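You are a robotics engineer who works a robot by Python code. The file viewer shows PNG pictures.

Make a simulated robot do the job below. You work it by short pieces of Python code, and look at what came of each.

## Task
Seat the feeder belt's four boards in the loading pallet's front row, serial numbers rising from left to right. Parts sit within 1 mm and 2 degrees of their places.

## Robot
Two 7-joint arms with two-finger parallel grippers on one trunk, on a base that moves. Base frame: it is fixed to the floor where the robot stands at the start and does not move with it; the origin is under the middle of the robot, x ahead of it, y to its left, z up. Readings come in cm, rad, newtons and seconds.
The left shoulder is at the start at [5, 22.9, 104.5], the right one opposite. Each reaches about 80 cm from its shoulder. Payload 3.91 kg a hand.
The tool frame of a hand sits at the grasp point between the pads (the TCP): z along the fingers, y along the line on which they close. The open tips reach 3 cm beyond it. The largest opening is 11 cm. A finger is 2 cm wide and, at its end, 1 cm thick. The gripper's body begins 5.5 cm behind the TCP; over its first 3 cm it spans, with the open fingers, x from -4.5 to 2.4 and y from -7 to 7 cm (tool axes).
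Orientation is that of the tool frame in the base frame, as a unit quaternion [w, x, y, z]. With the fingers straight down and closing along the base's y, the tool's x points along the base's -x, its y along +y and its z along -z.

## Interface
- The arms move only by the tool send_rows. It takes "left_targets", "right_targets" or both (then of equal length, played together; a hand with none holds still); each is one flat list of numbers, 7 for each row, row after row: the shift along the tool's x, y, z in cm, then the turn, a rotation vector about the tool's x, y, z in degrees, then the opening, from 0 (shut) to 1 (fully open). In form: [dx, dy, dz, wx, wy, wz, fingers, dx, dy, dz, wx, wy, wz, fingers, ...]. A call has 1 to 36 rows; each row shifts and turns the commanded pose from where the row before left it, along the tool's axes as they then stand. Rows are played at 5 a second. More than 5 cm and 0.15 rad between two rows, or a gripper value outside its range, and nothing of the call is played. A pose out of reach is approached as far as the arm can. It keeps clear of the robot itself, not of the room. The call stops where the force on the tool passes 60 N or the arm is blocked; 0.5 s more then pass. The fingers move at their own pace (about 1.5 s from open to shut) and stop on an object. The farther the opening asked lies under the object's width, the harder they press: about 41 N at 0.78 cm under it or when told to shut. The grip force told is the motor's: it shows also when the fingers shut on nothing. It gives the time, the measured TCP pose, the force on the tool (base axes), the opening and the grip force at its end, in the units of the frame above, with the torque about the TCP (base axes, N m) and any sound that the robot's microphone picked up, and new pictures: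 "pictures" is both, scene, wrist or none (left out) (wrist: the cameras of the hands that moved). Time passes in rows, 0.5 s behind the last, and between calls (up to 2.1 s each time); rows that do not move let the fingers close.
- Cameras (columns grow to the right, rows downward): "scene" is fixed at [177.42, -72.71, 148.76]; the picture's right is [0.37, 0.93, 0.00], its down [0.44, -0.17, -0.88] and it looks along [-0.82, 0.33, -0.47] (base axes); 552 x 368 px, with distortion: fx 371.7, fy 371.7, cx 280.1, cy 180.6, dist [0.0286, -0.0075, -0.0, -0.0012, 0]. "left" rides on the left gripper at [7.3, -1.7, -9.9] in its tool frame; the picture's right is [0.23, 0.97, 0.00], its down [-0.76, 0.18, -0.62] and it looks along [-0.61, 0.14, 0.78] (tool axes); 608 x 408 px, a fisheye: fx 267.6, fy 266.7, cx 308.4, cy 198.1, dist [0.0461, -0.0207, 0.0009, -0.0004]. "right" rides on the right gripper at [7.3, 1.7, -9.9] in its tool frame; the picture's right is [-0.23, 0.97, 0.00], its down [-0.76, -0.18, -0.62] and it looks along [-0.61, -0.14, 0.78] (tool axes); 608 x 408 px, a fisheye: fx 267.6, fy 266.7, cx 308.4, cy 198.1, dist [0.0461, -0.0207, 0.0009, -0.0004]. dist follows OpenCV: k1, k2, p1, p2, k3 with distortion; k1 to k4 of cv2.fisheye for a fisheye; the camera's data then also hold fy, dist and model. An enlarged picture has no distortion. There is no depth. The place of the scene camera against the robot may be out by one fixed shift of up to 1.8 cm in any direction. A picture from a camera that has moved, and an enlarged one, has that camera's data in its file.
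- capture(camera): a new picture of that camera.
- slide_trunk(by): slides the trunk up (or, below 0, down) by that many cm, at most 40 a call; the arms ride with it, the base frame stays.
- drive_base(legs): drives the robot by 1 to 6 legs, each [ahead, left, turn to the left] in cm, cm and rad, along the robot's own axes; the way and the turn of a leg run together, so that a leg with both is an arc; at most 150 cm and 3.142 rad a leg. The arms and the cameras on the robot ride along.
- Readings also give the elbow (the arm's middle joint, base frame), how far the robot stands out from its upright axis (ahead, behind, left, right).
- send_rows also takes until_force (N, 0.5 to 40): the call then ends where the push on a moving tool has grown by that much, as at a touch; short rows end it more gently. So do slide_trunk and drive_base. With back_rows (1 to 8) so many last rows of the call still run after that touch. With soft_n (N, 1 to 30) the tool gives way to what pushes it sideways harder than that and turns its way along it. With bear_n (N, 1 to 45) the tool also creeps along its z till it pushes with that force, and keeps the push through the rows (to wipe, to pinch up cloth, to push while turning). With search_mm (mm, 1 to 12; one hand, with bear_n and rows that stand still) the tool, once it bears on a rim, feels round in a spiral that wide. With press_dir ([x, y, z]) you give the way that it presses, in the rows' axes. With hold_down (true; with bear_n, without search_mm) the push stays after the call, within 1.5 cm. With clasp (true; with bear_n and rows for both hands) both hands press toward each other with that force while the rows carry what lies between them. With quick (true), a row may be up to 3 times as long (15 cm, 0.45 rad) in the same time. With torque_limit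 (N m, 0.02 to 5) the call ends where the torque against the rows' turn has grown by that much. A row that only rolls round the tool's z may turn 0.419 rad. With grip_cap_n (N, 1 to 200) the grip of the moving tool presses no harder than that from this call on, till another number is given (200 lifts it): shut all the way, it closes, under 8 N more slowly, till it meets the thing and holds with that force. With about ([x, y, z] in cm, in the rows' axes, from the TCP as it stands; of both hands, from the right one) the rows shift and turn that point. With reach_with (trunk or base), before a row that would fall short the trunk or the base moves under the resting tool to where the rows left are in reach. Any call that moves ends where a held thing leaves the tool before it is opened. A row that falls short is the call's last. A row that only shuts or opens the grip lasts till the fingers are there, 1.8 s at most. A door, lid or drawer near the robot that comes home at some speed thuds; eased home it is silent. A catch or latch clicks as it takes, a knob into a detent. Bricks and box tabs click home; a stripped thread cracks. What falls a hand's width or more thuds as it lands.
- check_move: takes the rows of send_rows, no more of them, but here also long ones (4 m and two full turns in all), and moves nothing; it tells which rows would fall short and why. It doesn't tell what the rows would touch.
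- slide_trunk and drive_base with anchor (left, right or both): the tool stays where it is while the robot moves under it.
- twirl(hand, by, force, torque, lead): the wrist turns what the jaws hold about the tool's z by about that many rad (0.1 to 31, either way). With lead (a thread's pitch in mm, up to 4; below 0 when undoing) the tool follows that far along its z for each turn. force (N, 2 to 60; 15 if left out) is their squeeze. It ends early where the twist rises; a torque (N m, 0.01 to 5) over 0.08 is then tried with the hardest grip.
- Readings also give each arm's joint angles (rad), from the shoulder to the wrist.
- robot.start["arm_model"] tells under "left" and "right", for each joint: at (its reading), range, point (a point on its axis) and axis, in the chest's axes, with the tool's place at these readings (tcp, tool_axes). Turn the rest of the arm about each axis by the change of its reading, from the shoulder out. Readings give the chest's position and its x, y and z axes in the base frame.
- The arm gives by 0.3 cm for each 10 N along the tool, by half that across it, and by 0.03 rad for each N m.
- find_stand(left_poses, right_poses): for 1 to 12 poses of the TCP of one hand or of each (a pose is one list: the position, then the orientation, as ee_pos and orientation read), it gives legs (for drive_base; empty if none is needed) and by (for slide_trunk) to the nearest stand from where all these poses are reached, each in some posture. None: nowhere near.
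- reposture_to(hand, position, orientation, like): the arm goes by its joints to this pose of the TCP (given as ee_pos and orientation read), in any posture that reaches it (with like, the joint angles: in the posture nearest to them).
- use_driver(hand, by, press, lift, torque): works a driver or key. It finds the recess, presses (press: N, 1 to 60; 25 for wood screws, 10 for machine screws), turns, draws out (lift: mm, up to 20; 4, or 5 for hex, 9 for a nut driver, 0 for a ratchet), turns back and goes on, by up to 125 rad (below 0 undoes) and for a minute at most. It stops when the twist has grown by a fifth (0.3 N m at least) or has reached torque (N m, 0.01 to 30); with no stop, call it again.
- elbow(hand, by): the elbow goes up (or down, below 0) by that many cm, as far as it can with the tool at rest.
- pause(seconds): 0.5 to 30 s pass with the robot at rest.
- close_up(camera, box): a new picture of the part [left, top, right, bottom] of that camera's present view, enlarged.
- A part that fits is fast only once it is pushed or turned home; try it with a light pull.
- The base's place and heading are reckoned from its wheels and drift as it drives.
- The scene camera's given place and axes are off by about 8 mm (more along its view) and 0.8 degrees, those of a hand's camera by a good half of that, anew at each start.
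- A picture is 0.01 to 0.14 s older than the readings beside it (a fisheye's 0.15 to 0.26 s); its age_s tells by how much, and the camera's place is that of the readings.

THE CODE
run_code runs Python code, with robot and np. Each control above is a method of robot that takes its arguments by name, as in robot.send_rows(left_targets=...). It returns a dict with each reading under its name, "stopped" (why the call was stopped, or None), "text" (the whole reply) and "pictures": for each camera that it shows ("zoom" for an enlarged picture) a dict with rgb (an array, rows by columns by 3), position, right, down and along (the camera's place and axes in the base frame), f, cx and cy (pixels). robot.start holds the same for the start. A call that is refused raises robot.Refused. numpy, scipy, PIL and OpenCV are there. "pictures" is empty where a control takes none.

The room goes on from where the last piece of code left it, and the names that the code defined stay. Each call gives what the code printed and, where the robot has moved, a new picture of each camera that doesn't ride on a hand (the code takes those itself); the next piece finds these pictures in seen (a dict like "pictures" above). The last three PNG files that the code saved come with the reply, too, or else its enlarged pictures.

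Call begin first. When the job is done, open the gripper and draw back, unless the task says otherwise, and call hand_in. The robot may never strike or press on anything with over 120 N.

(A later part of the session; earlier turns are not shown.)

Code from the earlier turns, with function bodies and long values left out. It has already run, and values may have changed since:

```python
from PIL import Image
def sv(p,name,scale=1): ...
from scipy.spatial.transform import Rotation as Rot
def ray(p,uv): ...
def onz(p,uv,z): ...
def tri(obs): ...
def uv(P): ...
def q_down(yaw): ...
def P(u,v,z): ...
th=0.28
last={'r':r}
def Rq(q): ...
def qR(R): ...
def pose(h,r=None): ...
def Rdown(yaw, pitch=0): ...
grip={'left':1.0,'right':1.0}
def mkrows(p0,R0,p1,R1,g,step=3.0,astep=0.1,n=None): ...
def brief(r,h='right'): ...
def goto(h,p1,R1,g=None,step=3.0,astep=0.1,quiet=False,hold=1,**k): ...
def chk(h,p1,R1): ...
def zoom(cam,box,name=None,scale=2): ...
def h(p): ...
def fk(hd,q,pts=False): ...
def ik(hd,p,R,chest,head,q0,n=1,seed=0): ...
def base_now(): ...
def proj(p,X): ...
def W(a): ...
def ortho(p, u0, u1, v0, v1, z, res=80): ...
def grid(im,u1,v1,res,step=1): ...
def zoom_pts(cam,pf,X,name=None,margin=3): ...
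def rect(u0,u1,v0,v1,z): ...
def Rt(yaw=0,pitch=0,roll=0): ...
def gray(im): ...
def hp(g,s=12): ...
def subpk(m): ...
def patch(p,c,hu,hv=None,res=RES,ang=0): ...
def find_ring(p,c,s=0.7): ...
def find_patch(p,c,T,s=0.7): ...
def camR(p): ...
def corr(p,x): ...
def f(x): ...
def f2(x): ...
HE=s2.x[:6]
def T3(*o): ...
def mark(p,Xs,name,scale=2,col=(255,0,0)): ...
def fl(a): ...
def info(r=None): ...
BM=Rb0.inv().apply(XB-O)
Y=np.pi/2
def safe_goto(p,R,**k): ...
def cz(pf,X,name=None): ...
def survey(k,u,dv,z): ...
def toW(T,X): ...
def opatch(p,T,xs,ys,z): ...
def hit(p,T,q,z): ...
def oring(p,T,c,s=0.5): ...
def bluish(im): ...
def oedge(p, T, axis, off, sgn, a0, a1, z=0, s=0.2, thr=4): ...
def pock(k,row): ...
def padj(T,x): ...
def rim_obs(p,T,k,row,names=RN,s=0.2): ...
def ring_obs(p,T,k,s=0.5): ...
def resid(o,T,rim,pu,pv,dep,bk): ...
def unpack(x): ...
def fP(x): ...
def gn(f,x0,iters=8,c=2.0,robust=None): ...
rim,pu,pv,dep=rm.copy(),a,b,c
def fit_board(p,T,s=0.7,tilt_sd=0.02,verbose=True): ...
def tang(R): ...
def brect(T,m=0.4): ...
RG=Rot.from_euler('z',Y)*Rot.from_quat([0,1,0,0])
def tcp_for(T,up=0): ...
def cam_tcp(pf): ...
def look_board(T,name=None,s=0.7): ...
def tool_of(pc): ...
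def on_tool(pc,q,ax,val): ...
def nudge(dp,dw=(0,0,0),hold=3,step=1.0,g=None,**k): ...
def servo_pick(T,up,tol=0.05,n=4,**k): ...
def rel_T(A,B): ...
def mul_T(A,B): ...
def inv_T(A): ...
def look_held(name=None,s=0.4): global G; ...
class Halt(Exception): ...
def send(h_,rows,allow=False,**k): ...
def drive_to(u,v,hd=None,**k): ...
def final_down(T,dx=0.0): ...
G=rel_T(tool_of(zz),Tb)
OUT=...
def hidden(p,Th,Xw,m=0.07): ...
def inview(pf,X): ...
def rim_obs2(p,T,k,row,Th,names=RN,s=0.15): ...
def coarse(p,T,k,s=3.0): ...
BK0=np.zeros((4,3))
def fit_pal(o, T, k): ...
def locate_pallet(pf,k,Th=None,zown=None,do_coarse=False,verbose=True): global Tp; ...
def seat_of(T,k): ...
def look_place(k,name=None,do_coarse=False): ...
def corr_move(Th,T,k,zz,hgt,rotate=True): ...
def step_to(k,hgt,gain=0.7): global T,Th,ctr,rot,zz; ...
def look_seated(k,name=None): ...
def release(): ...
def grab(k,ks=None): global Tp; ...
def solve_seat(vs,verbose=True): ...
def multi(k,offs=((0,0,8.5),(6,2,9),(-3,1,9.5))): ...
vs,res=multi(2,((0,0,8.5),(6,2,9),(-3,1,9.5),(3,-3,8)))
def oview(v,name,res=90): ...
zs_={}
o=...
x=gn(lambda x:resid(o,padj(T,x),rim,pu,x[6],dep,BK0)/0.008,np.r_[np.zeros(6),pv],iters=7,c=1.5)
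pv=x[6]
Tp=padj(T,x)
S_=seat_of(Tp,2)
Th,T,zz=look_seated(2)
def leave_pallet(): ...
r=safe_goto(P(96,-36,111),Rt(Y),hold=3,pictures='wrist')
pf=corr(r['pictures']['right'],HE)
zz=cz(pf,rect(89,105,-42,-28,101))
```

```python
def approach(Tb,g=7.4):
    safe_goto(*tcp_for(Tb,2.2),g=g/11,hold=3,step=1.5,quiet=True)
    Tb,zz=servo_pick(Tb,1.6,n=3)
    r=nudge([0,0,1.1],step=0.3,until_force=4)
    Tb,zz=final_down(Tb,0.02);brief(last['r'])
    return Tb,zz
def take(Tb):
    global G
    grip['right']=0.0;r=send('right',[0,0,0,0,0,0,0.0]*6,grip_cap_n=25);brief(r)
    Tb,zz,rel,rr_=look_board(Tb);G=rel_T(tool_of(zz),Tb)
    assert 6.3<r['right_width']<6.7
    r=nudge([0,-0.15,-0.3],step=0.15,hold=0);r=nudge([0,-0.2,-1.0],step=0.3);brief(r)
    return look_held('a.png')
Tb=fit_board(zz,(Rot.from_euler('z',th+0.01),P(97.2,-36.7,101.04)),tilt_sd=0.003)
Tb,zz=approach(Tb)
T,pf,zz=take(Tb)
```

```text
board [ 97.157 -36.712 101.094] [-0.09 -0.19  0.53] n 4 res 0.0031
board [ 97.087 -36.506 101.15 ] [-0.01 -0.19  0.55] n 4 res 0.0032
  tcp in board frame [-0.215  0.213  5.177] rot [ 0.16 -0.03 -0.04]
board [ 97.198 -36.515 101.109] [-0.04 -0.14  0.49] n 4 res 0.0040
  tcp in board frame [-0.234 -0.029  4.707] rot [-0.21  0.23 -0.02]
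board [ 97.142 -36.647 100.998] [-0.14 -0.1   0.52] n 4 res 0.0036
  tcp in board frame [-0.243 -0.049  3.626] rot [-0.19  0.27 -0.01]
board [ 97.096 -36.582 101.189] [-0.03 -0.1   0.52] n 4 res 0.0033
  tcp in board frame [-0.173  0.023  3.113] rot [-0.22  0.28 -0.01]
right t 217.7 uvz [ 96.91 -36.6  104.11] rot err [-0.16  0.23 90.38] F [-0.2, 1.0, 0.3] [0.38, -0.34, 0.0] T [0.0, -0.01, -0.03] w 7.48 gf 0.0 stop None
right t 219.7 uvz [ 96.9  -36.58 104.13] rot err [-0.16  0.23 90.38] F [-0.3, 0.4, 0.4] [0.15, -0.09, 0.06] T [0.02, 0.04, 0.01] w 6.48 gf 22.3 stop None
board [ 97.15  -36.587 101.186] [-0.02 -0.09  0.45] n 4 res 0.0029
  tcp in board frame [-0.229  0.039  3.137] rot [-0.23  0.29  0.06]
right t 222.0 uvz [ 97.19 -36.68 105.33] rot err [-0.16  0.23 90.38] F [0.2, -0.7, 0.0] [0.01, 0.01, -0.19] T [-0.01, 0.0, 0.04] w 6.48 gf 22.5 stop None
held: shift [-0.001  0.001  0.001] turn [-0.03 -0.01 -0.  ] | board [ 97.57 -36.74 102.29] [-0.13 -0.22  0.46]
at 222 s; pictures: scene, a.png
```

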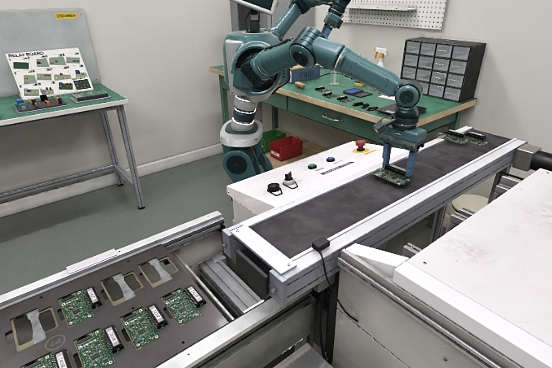

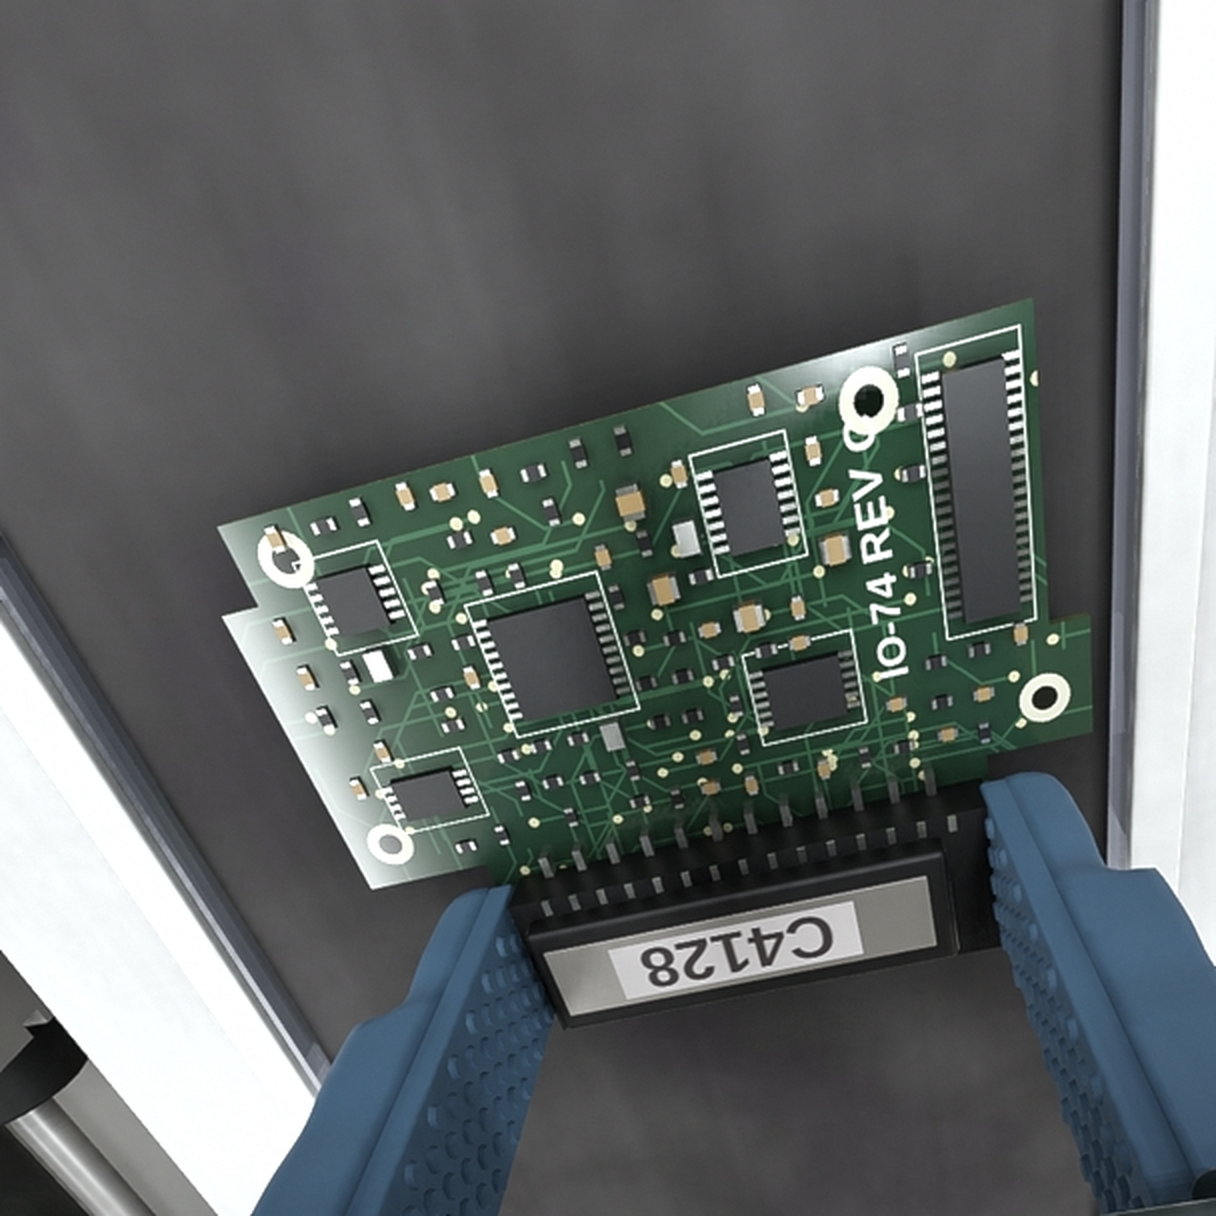

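```python
def carry(k):
    r=nudge([0,-0.5,-2.7],step=0.8,hold=1)
    drive_to(21,-77,until_force=15)
    brief(last['r']);look_held()
    safe_goto(P(88,-97,108.5),Rt(Y),step=1.0,quiet=True)
    s=uv(seat_of(Tp,k)[1])
    safe_goto(P(76,min(s[1]+4,-100),98),Rt(Y),step=1.0,quiet=True);info()
    safe_goto(P(s[0]-0.5,s[1],93),Rt(Y-0.015),step=1.0,hold=3);info()
carry(3)
Th,T,zz,ctr,rot=look_place(3,do_coarse=True)
pf=corr(robot.capture(camera='right')['pictures']['right'],HE)
def show_model(pf,name): mark(pf,toW(Tp,np.vstack([pock(k,1)+BM[:4]+[0,0,dep] for k in range(4)]+[pock(k,0)+np.c_[OUT,np.zeros(8)] for k in range(4)])),name)
show_model(pf,'a.png')
```

```text
base [ 20.55 -76.47 123.46] 0.847 None [52.7, 29.5, 48.2, 66.3] 232.5
right t 232.5 uvz [ 97.04 -81.22 108.14] rot err [-0.16  0.23 90.22] F [1.0, -0.1, -0.4] None T [0.02, -0.01, -0.01] w 6.48 gf 22.7 stop None
held: shift [ 0.001 -0.001 -0.001] turn [0.03 0.03 0.01] | board [ 97.43 -81.21 105.04] [-0.08 -0.21  0.15]
q [0.618, 2.19, -1.719, 1.484, -0.724, 0.792, 1.307] elbow [  54.4 -112.7  136.5] chest [ 20.57 -76.48 123.47]
right t 245.4 uvz [  70.56 -123.93   93.08] rot err [-0.41  0.2  89.23] F [0.3, 0.2, 0.1] [-0.1, -0.01, -0.31] T [-0.04, 0.01, -0.01] w 6.48 gf 22.1 stop None
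q [0.761, 2.18, -2.0, 1.48, -0.67, 0.663, 1.157] elbow [  53.2 -114.4  134.4] chest [ 20.57 -76.47 123.47]
held: shift [-0.002 -0.002  0.003] turn [-0.  0.  0.] | board [  70.91 -123.9    89.92] [-0.22 -0.28 -0.85]
  pallet [  70.97 -124.16   85.15] [-0.1   0.06 -1.45] rings 7 med 0.001 edges [] good 9
  board centre vs seat [-0.053  0.245  4.918] rot [-0.12 -0.34  0.6 ]
at 245 s; pictures: scene, a.png
```

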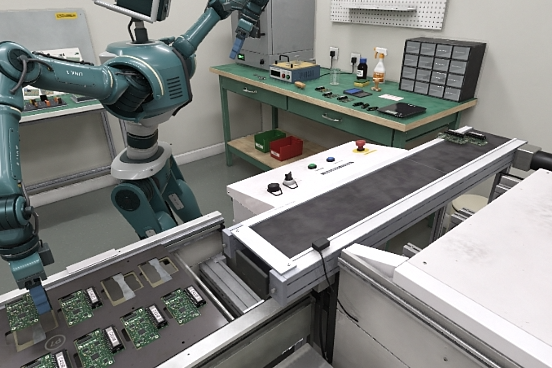

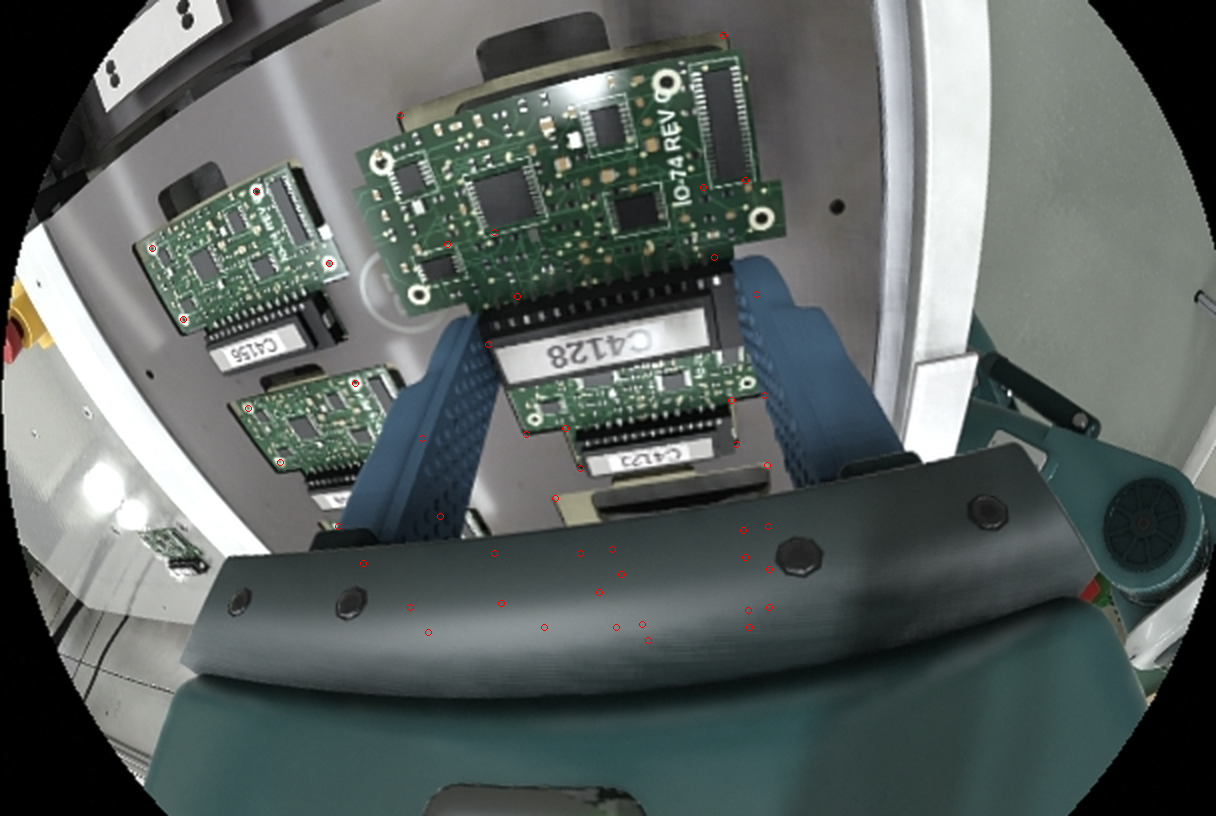

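```python
def lower(k):
    global Th,T,zz,ctr,rot
    dp,dw=corr_move(Th,T,k,zz,1.5);r=nudge(dp,dw,step=0.6,until_force=4)
    Th,T,zz,ctr,rot=look_place(k)
    dp,dw=corr_move(Th,T,k,zz,0.65,rotate=abs(rot).max()>0.3);r=nudge(dp,dw,step=0.3,until_force=4)
    Th,T,zz,ctr,rot=look_place(k)
    for i in range(4):
        step_to(k,0.4)
        if abs(ctr[:2]).max()<0.05: break
    assert abs(ctr[:2]).max()<0.06 and abs(rot).max()<0.5
    step_to(k,0.15)
    assert abs(ctr[:2]).max()<0.08 and ctr[2]<0.24
    step_to(k,0.01,gain=0.6)
    sv(zz,'a.png',2)
lower(3)
```

```text
held: shift [ 0.001  0.    -0.004] turn [-0.01 -0.    0.  ] | board [  70.92 -124.16   86.52] [ 0.23  0.14 -1.33]
  pallet [  70.89 -124.14   85.09] [-0.    0.04 -1.44] rings 7 med 0.002 edges [] good 9
  board centre vs seat [ 0.034 -0.025  1.558] rot [0.23 0.1  0.11]
held: shift [-0.     0.001  0.   ] turn [-0.    0.01 -0.  ] | board [  70.87 -124.15   85.6 ] [ 0.22  0.01 -1.43]
  pallet [  70.9  -124.21   85.03] [ 0.02 -0.12 -1.51] rings 7 med 0.003 edges [] good 11
  board centre vs seat [-0.029  0.054  0.697] rot [0.2  0.13 0.08]
F [-0.03, 0.02, -0.22] [-0.4, 0.2, -0.4] None
held: shift [ 0.    -0.001 -0.001] turn [ 0.   -0.01  0.  ] | board [  70.96 -124.11   85.37] [ 0.31  0.11 -1.38]
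  pallet [  70.95 -124.19   85.1 ] [ 0.11 -0.02 -1.44] rings 7 med 0.003 edges [] good 13
  board centre vs seat [0.006 0.074 0.405] rot [0.2  0.14 0.06]
F [0.5, 0.22, -0.26] [0.2, -0.9, -0.2] None
held: shift [-0.     0.     0.001] turn [0.01 0.01 0.  ] | board [  71.09 -124.13   85.33] [ 0.32  0.09 -1.32]
  pallet [  71.01 -124.13   85.07] [ 0.1  -0.07 -1.37] rings 7 med 0.003 edges [('right30', 0.11)] good 12
  board centre vs seat [0.082 0.007 0.396] rot [0.21 0.17 0.06]
F [-0.36, -0.38, -0.3] [0.8, 0.4, 0.1] None
held: shift [0.    0.    0.003] turn [ 0.02  0.   -0.  ] | board [  70.9  -124.18   85.37] [ 0.18  0.12 -1.33]
  pallet [  70.88 -124.12   85.12] [-0.05 -0.04 -1.41] rings 7 med 0.002 edges [] good 15
  board centre vs seat [ 0.028 -0.061  0.38 ] rot [0.24 0.16 0.08]
F [-0.23, 0.09, -0.37] [-0.7, 0.5, -0.1] None
held: shift [ 0.    -0.    -0.004] turn [-0.02 -0.01 -0.  ] | board [  70.83 -124.04   85.44] [ 0.32  0.04 -1.2 ]
  pallet [  70.87 -124.06   85.11] [ 0.09 -0.09 -1.3 ] rings 7 med 0.002 edges [] good 13
  board centre vs seat [-0.034  0.023  0.45 ] rot [0.23 0.13 0.09]
F [-0.01, 0.05, -0.15] [-0.7, 0.4, -1.1] None
held: shift [-0.001  0.001  0.004] turn [ 0. -0. -0.] | board [  70.98 -123.93   85.02] [ 0.28  0.06 -1.28]
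  pallet [  70.98 -124.01   85.04] [ 0.06 -0.07 -1.37] rings 7 med 0.003 edges [] good 17
  board centre vs seat [-0.005  0.073  0.108] rot [0.22 0.14 0.09]
F None [-0.6, -0.4, 0.8] stopped in row 3 (right hand): the force on the tool changed by as much as was asked; the commanded pose now lies on the row's line, as far along as the tool got
held: shift [ 0.001 -0.001 -0.003] turn [-0.01 -0.01  0.  ] | board [  70.8  -124.06   85.02] [ 0.17 -0.11 -1.29]
  pallet [  70.86 -124.05   85.13] [ 0.05 -0.16 -1.38] rings 7 med 0.003 edges [('right30', 0.11), ('mleft30', 0.17)] good 16
  board centre vs seat [-0.052 -0.009  0.026] rot [0.12 0.05 0.09]
at 257 s; pictures: scene, a.png
```

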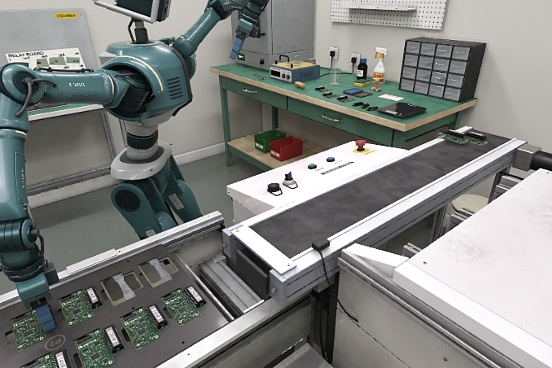

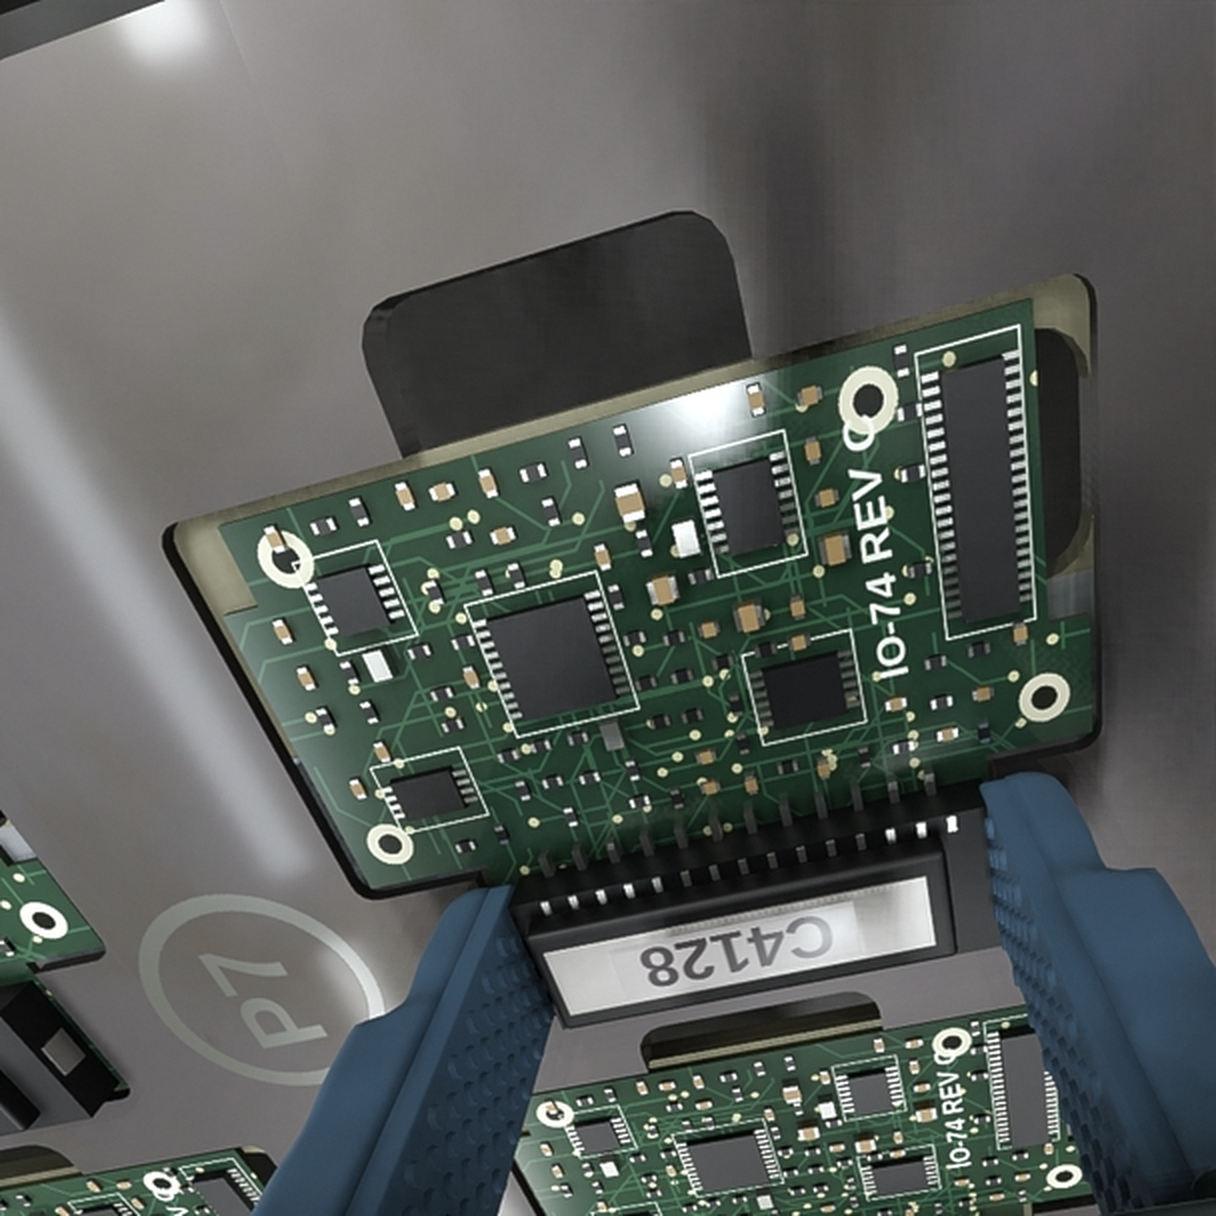

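```python
def trim(k,tol=0.03,n=5):
    global Th,T,zz,ctr,rot
    for i in range(n):
        e=ctr[:2]+[0.01,0]
        if abs(e).max()<tol and ctr[2]<0.06: break
        R,t=tool_of(zz)
        r=nudge(R.inv().apply(T[0].apply([-e[0]*0.5,-e[1]*0.5,-max(0,ctr[2]-0.02)*0.7])),hold=4);print('F',r.get('right_mean force'))
        Th,T,zz,ctr,rot=look_place(k)
trim(3)
```

```text
F [0.05, -0.08, 0.4]
held: shift [-0.002  0.     0.004] turn [0.01 0.   0.  ] | board [  70.79 -124.06   85.03] [ 0.18 -0.11 -1.31]
  pallet [  70.86 -124.05   85.13] [ 0.06 -0.17 -1.39] rings 7 med 0.003 edges [('right30', 0.1), ('mleft30', 0.16)] good 16
  board centre vs seat [-0.064 -0.016  0.031] rot [0.12 0.07 0.08]
F [-0.02, -0.09, 0.41]
held: shift [ 0.001 -0.001 -0.003] turn [-0.01  0.   -0.  ] | board [  70.79 -124.06   85.02] [ 0.17 -0.1  -1.32]
  pallet [  70.86 -124.05   85.13] [ 0.04 -0.17 -1.4 ] rings 7 med 0.002 edges [('right30', 0.1)] good 16
  board centre vs seat [-0.068 -0.017  0.03 ] rot [0.12 0.07 0.08]
F [-0.04, 0.08, 0.33]
held: shift [-0.001  0.002  0.003] turn [-0. -0.  0.] | board [  71.02 -124.16   85.02] [ 0.11  0.03 -1.28]
  pallet [  70.95 -124.15   85.11] [-0.03 -0.06 -1.34] rings 7 med 0.003 edges [('right30', 0.12)] good 17
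  board centre vs seat [ 0.075 -0.004  0.033] rot [0.14 0.08 0.06]
F [-0.29, -0.13, -0.05]
held: shift [ 0.    -0.    -0.003] turn [ 0.  0. -0.] | board [  71.02 -124.16   85.01] [ 0.13  0.03 -1.27]
  pallet [  70.95 -124.15   85.11] [-0.02 -0.07 -1.33] rings 7 med 0.002 edges [('right30', 0.12)] good 17
  board centre vs seat [ 0.076 -0.003  0.034] rot [0.14 0.09 0.07]
F [0.09, -0.04, -0.08]
held: shift [ 0.    -0.    -0.001] turn [-0.01  0.   -0.  ] | board [  70.93 -124.19   84.94] [ 0.13  0.04 -1.44]
  pallet [  71.   -124.16   85.04] [-0.05 -0.07 -1.51] rings 7 med 0.003 edges [('right30', 0.09)] good 16
  board centre vs seat [-0.067 -0.027  0.037] rot [0.17 0.11 0.08]
at 262 s; pictures: scene, 491_zoom.png, 492_zoom.png, 493_zoom.png
```

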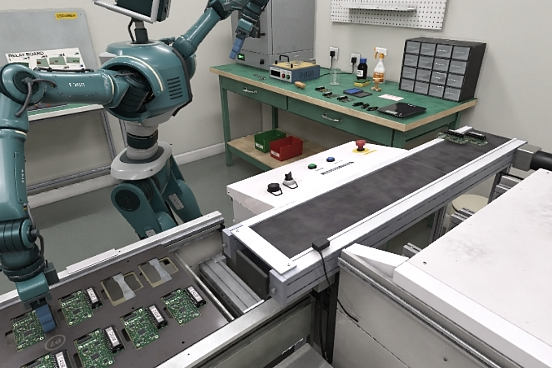

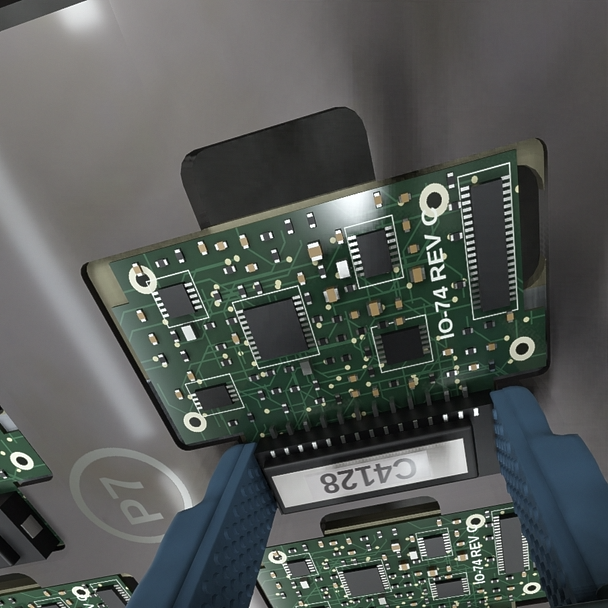

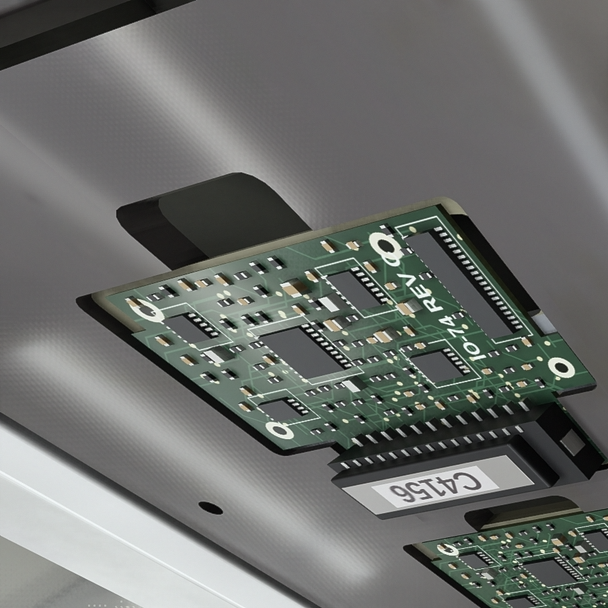

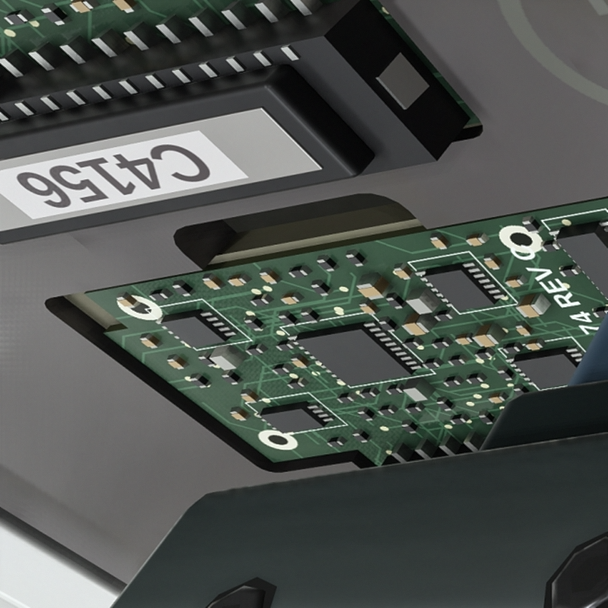

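```python
def hop(k,tol=0.03,n=4,first_corr=True):
    global Th,T,zz,ctr,rot
    for i in range(n):
        e=ctr[:2]+[0.005,0]
        if abs(e).max()<tol and ctr[2]<0.06: break
        if i==0 and not first_corr: e=e*0.5
        R,t=tool_of(zz);z0=ctr[2]
        r=nudge(R.inv().apply(T[0].apply([-e[0],-e[1],0.2])),hold=2)
        r=nudge(R.inv().apply(T[0].apply([0,0,-0.2-(z0-0.025)*0.7])),step=0.08,hold=4);print('F',r.get('right_mean force'))
        Th,T,zz,ctr,rot=look_place(k)
    sv(zz,'a.png',2)
hop(3,first_corr=False)
```

```text
F [0.21, -0.12, 1.09]
held: shift [ 0.001 -0.    -0.   ] turn [-0.01  0.01  0.  ] | board [  70.95 -124.22   85.01] [ 0.01 -0.08 -1.31]
  pallet [  70.97 -124.22   85.12] [ 0.   -0.1  -1.39] rings 7 med 0.002 edges [('right30', 0.12)] good 17
  board centre vs seat [-0.02   0.002  0.019] rot [0.01 0.02 0.07]
at 264 s; pictures: scene, a.png
```

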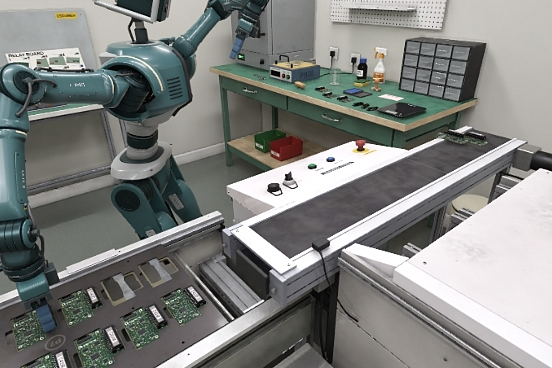

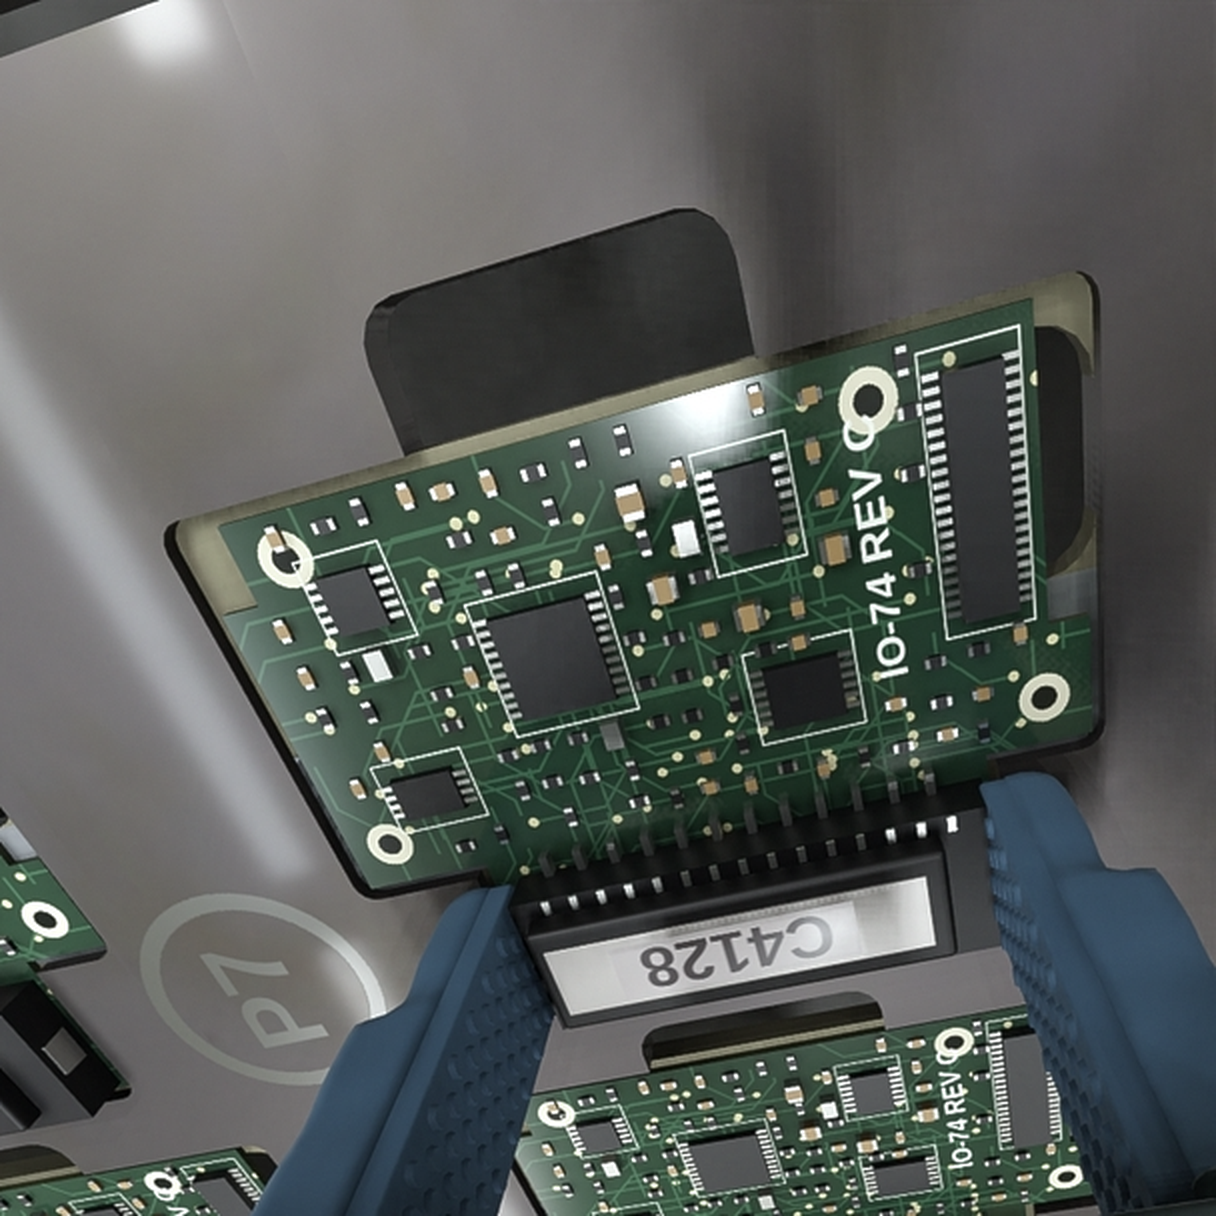

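```python
def finish(k):
    release()
    nudge([0,0,-2],step=0.4,hold=0);nudge([0,0,-2.5],step=1.5)
    look_seated(k)
    vs,res=multi(k,((0,0,8.5),(6,2,9)))
    oview(vs[1],'a.png');return res
res3=finish(3)
```

```text
right t 266.2 uvz [  70.66 -124.1    88.14] rot err [ 0.07  0.39 88.75] F [0.4, -0.3, 0.3] [0.09, 0.03, 0.03] T [-0.01, -0.01, -0.03] w 7.54 gf 0.2 stop None
  pallet [  70.82 -123.99   85.05] [ 0.02 -0.06 -1.38] rings 7 med 0.002 edges [('near30', 0.06), ('right30', 0.13)] good 18
SEAT 3 centre [-0.027  0.011 -0.002] rot [-0.1  -0.11  0.1 ]
MULTI seat 3 centre [-0.029  0.008  0.005] rot [-0.1  -0.08  0.12] [(32, 4, 0.0041, 0.0043), (29, 1, 0.0057, 0.0038)]
at 271 s; pictures: scene, a.png
```

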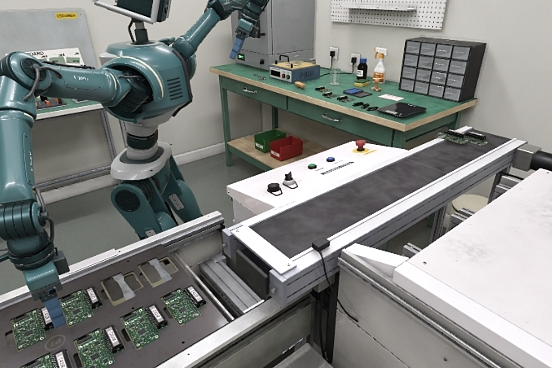

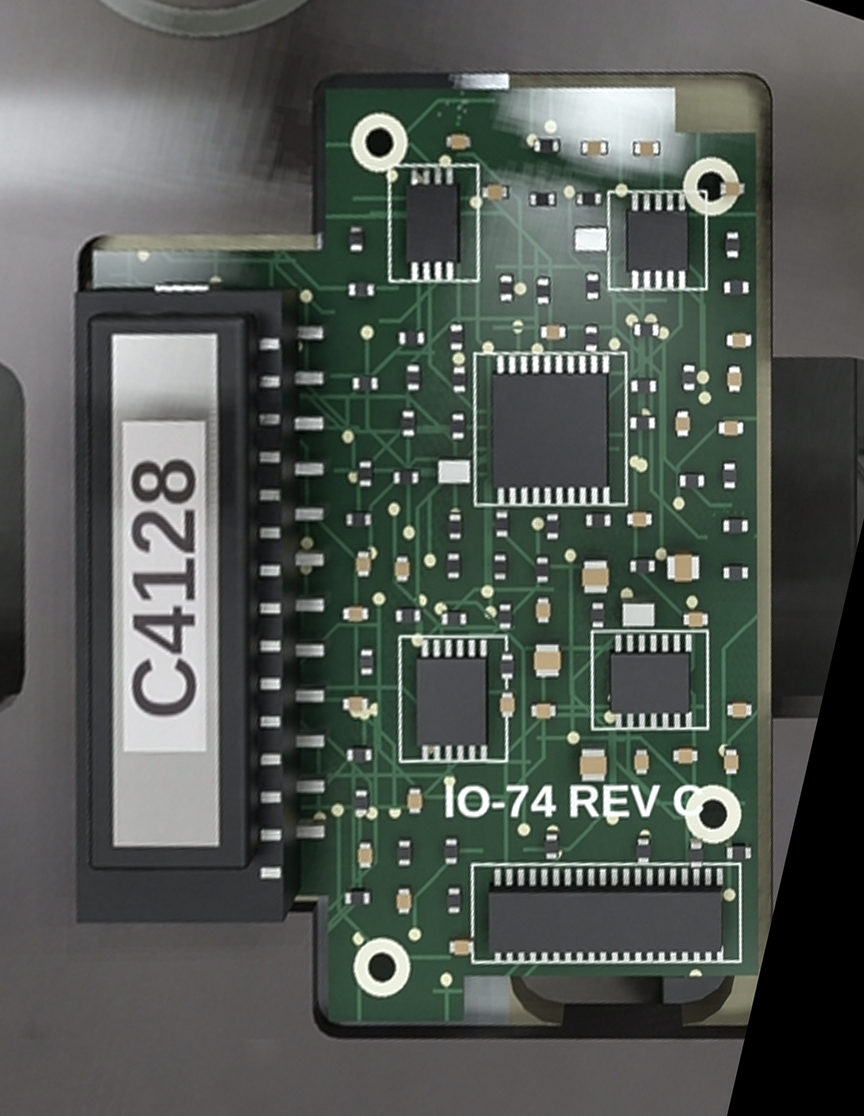

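```python
leave_pallet()
r=safe_goto(P(90,-80,114),Rt(Y))
drive_to(21.5,-30,1.0,until_force=15)
drive_to(22.5,-10,until_force=15)
r=safe_goto(P(93,-1,112),Rt(Y),hold=3,pictures='wrist');info()
pf=corr(r['pictures']['right'],HE);sv(pf,'a.png',2)
zz=cz(pf,rect(86,103,-9,5,101.5))
grid(ortho(zz,85,105,-11,6,101.5,55),105,6,55).save('b.png')
```

```text
right t 276.9 uvz [ 94.02 -84.14 111.84] rot err [ 0.27 -0.09 90.22] F [-0.1, 0.2, -0.6] None T [0.0, -0.01, -0.03] w 7.54 gf 0.0 stop None
q [-0.562, 2.255, -0.101, 1.127, -0.677, 1.255, 1.988] elbow [ 67.3 -95.  138.5] chest [ 20.52 -76.44 123.43]
right t 278.1 uvz [ 89.97 -80.04 113.99] rot err [-0.49 -0.2  89.8 ] F [-0.4, -0.4, 0.0] None T [-0.03, -0.01, 0.0] w 7.54 gf 0.1 stop None
base [ 21.54 -30.36 123.36] 0.996 None [48.8, 29.5, 48.2, 60.0] 289.3
base [ 22.33 -10.59 123.3 ] 0.996 None [48.7, 29.5, 48.1, 60.1] 293.9
right t 295.0 uvz [ 92.95  -0.85 111.98] rot err [ 0.11  0.14 89.8 ] F [0.5, 0.4, 0.7] [-0.1, 0.5, -0.04] T [0.01, -0.02, -0.01] w 7.54 gf 0.0 stop None
q [-0.618, 2.351, -0.016, 1.208, -0.651, 1.218, 2.283] elbow [ 70.4 -18.7 140.4] chest [ 22.32 -10.55 123.27]
at 295 s; pictures: scene, a.png, b.png
```

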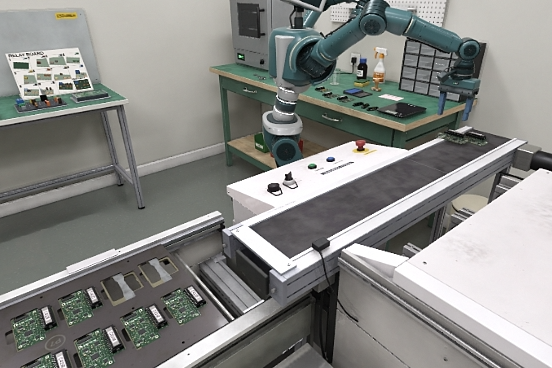

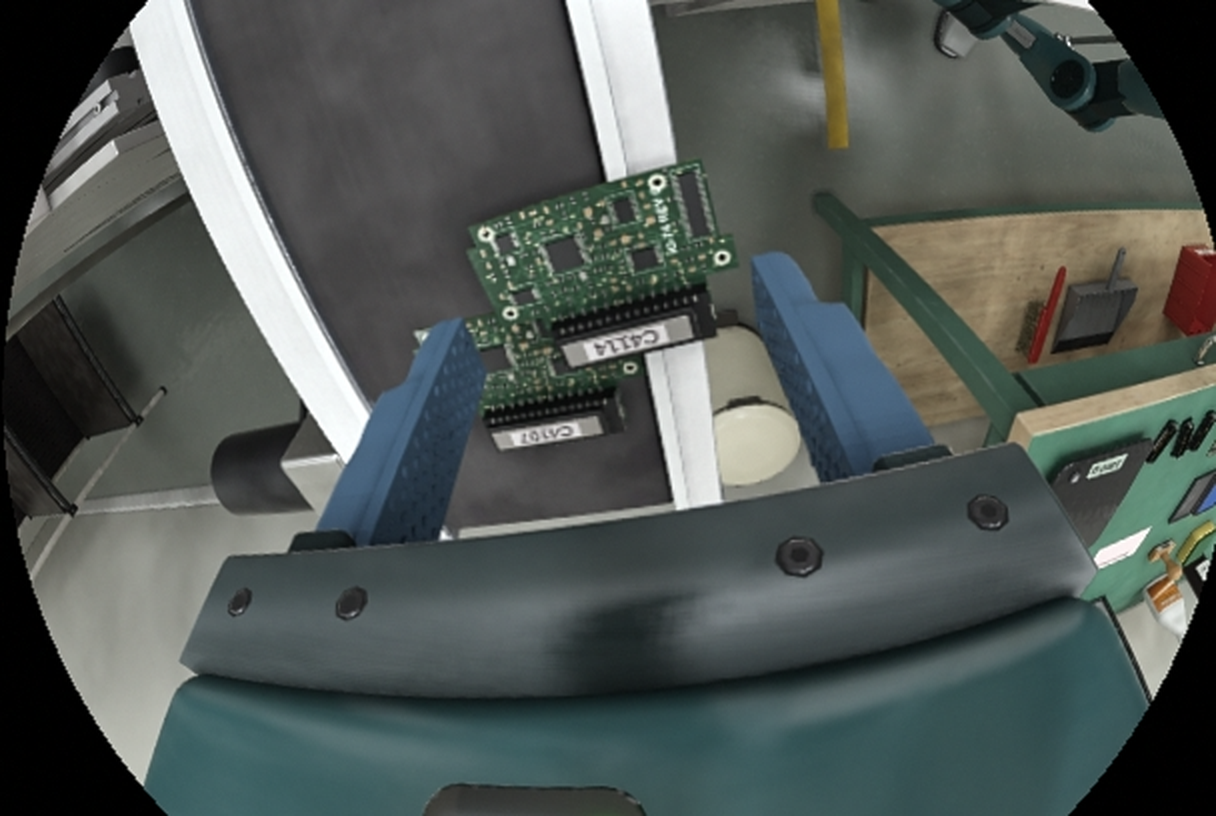

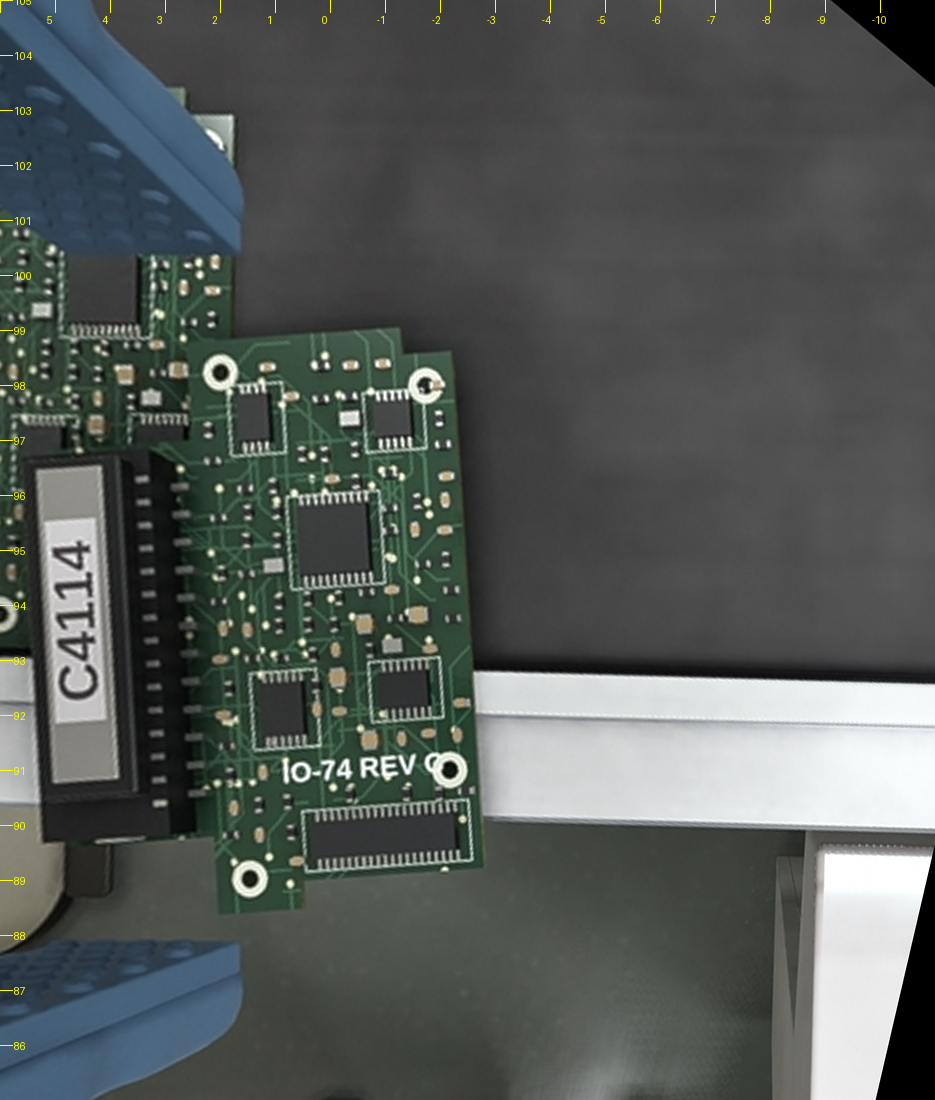

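```python
Tb=fit_board(zz,(Rot.from_euler('z',th+0.058),P(93.45,3.7,101.5)),tilt_sd=0.2)
Tb=fit_board(zz,Tb,s=0.3,tilt_sd=0.2)
r=safe_goto(*tcp_for(Tb,4.0),g=7.6/11,hold=3,step=1.5);info()
Tb,zz,rel,rr_=look_board(Tb)
Tb,zz=servo_pick(Tb,2.0,n=3);sv(zz,'a.png',2)
zoom('scene',[425,105,505,158],'b.png')
```

```text
board [ 93.465   3.691 101.565] [0.08 1.48 3.99] n 4 res 0.0049
board [ 93.465   3.691 101.565] [0.08 1.48 3.99] n 4 res 0.0049
right t 296.5 uvz [ 93.46   3.61 108.77] rot err [ 0.84  1.42 94.31] F [-0.9, -0.6, -0.2] [0.11, 0.29, -0.34] T [-0.02, -0.03, 0.03] w 7.54 gf 0.0 stop None
q [-0.846, 2.403, 0.115, 1.056, -0.583, 1.22, 2.206] elbow [ 71.3 -14.3 137.1] chest [ 22.33 -10.54 123.27]
board [ 93.375   3.706 101.64 ] [0.03 1.53 3.95] n 4 res 0.0047
  tcp in board frame [-0.069  0.019  7.235] rot [0.12 0.02 0.31]
board [ 93.375   3.706 101.643] [0.03 1.54 3.95] n 4 res 0.0043
  tcp in board frame [-0.069  0.018  7.231] rot [0.12 0.02 0.31]
board [ 93.445   3.754 101.577] [0.06 1.61 3.92] n 4 res 0.0038
  tcp in board frame [-0.316 -0.074  5.082] rot [-0.17 -0.25 -0.04]
board [ 93.417   3.617 101.638] [-0.04  1.47  3.89] n 4 res 0.0037
  tcp in board frame [-0.288  0.117  5.106] rot [-0.12 -0.19 -0.04]
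at 299 s; pictures: scene, a.png, b.png
```

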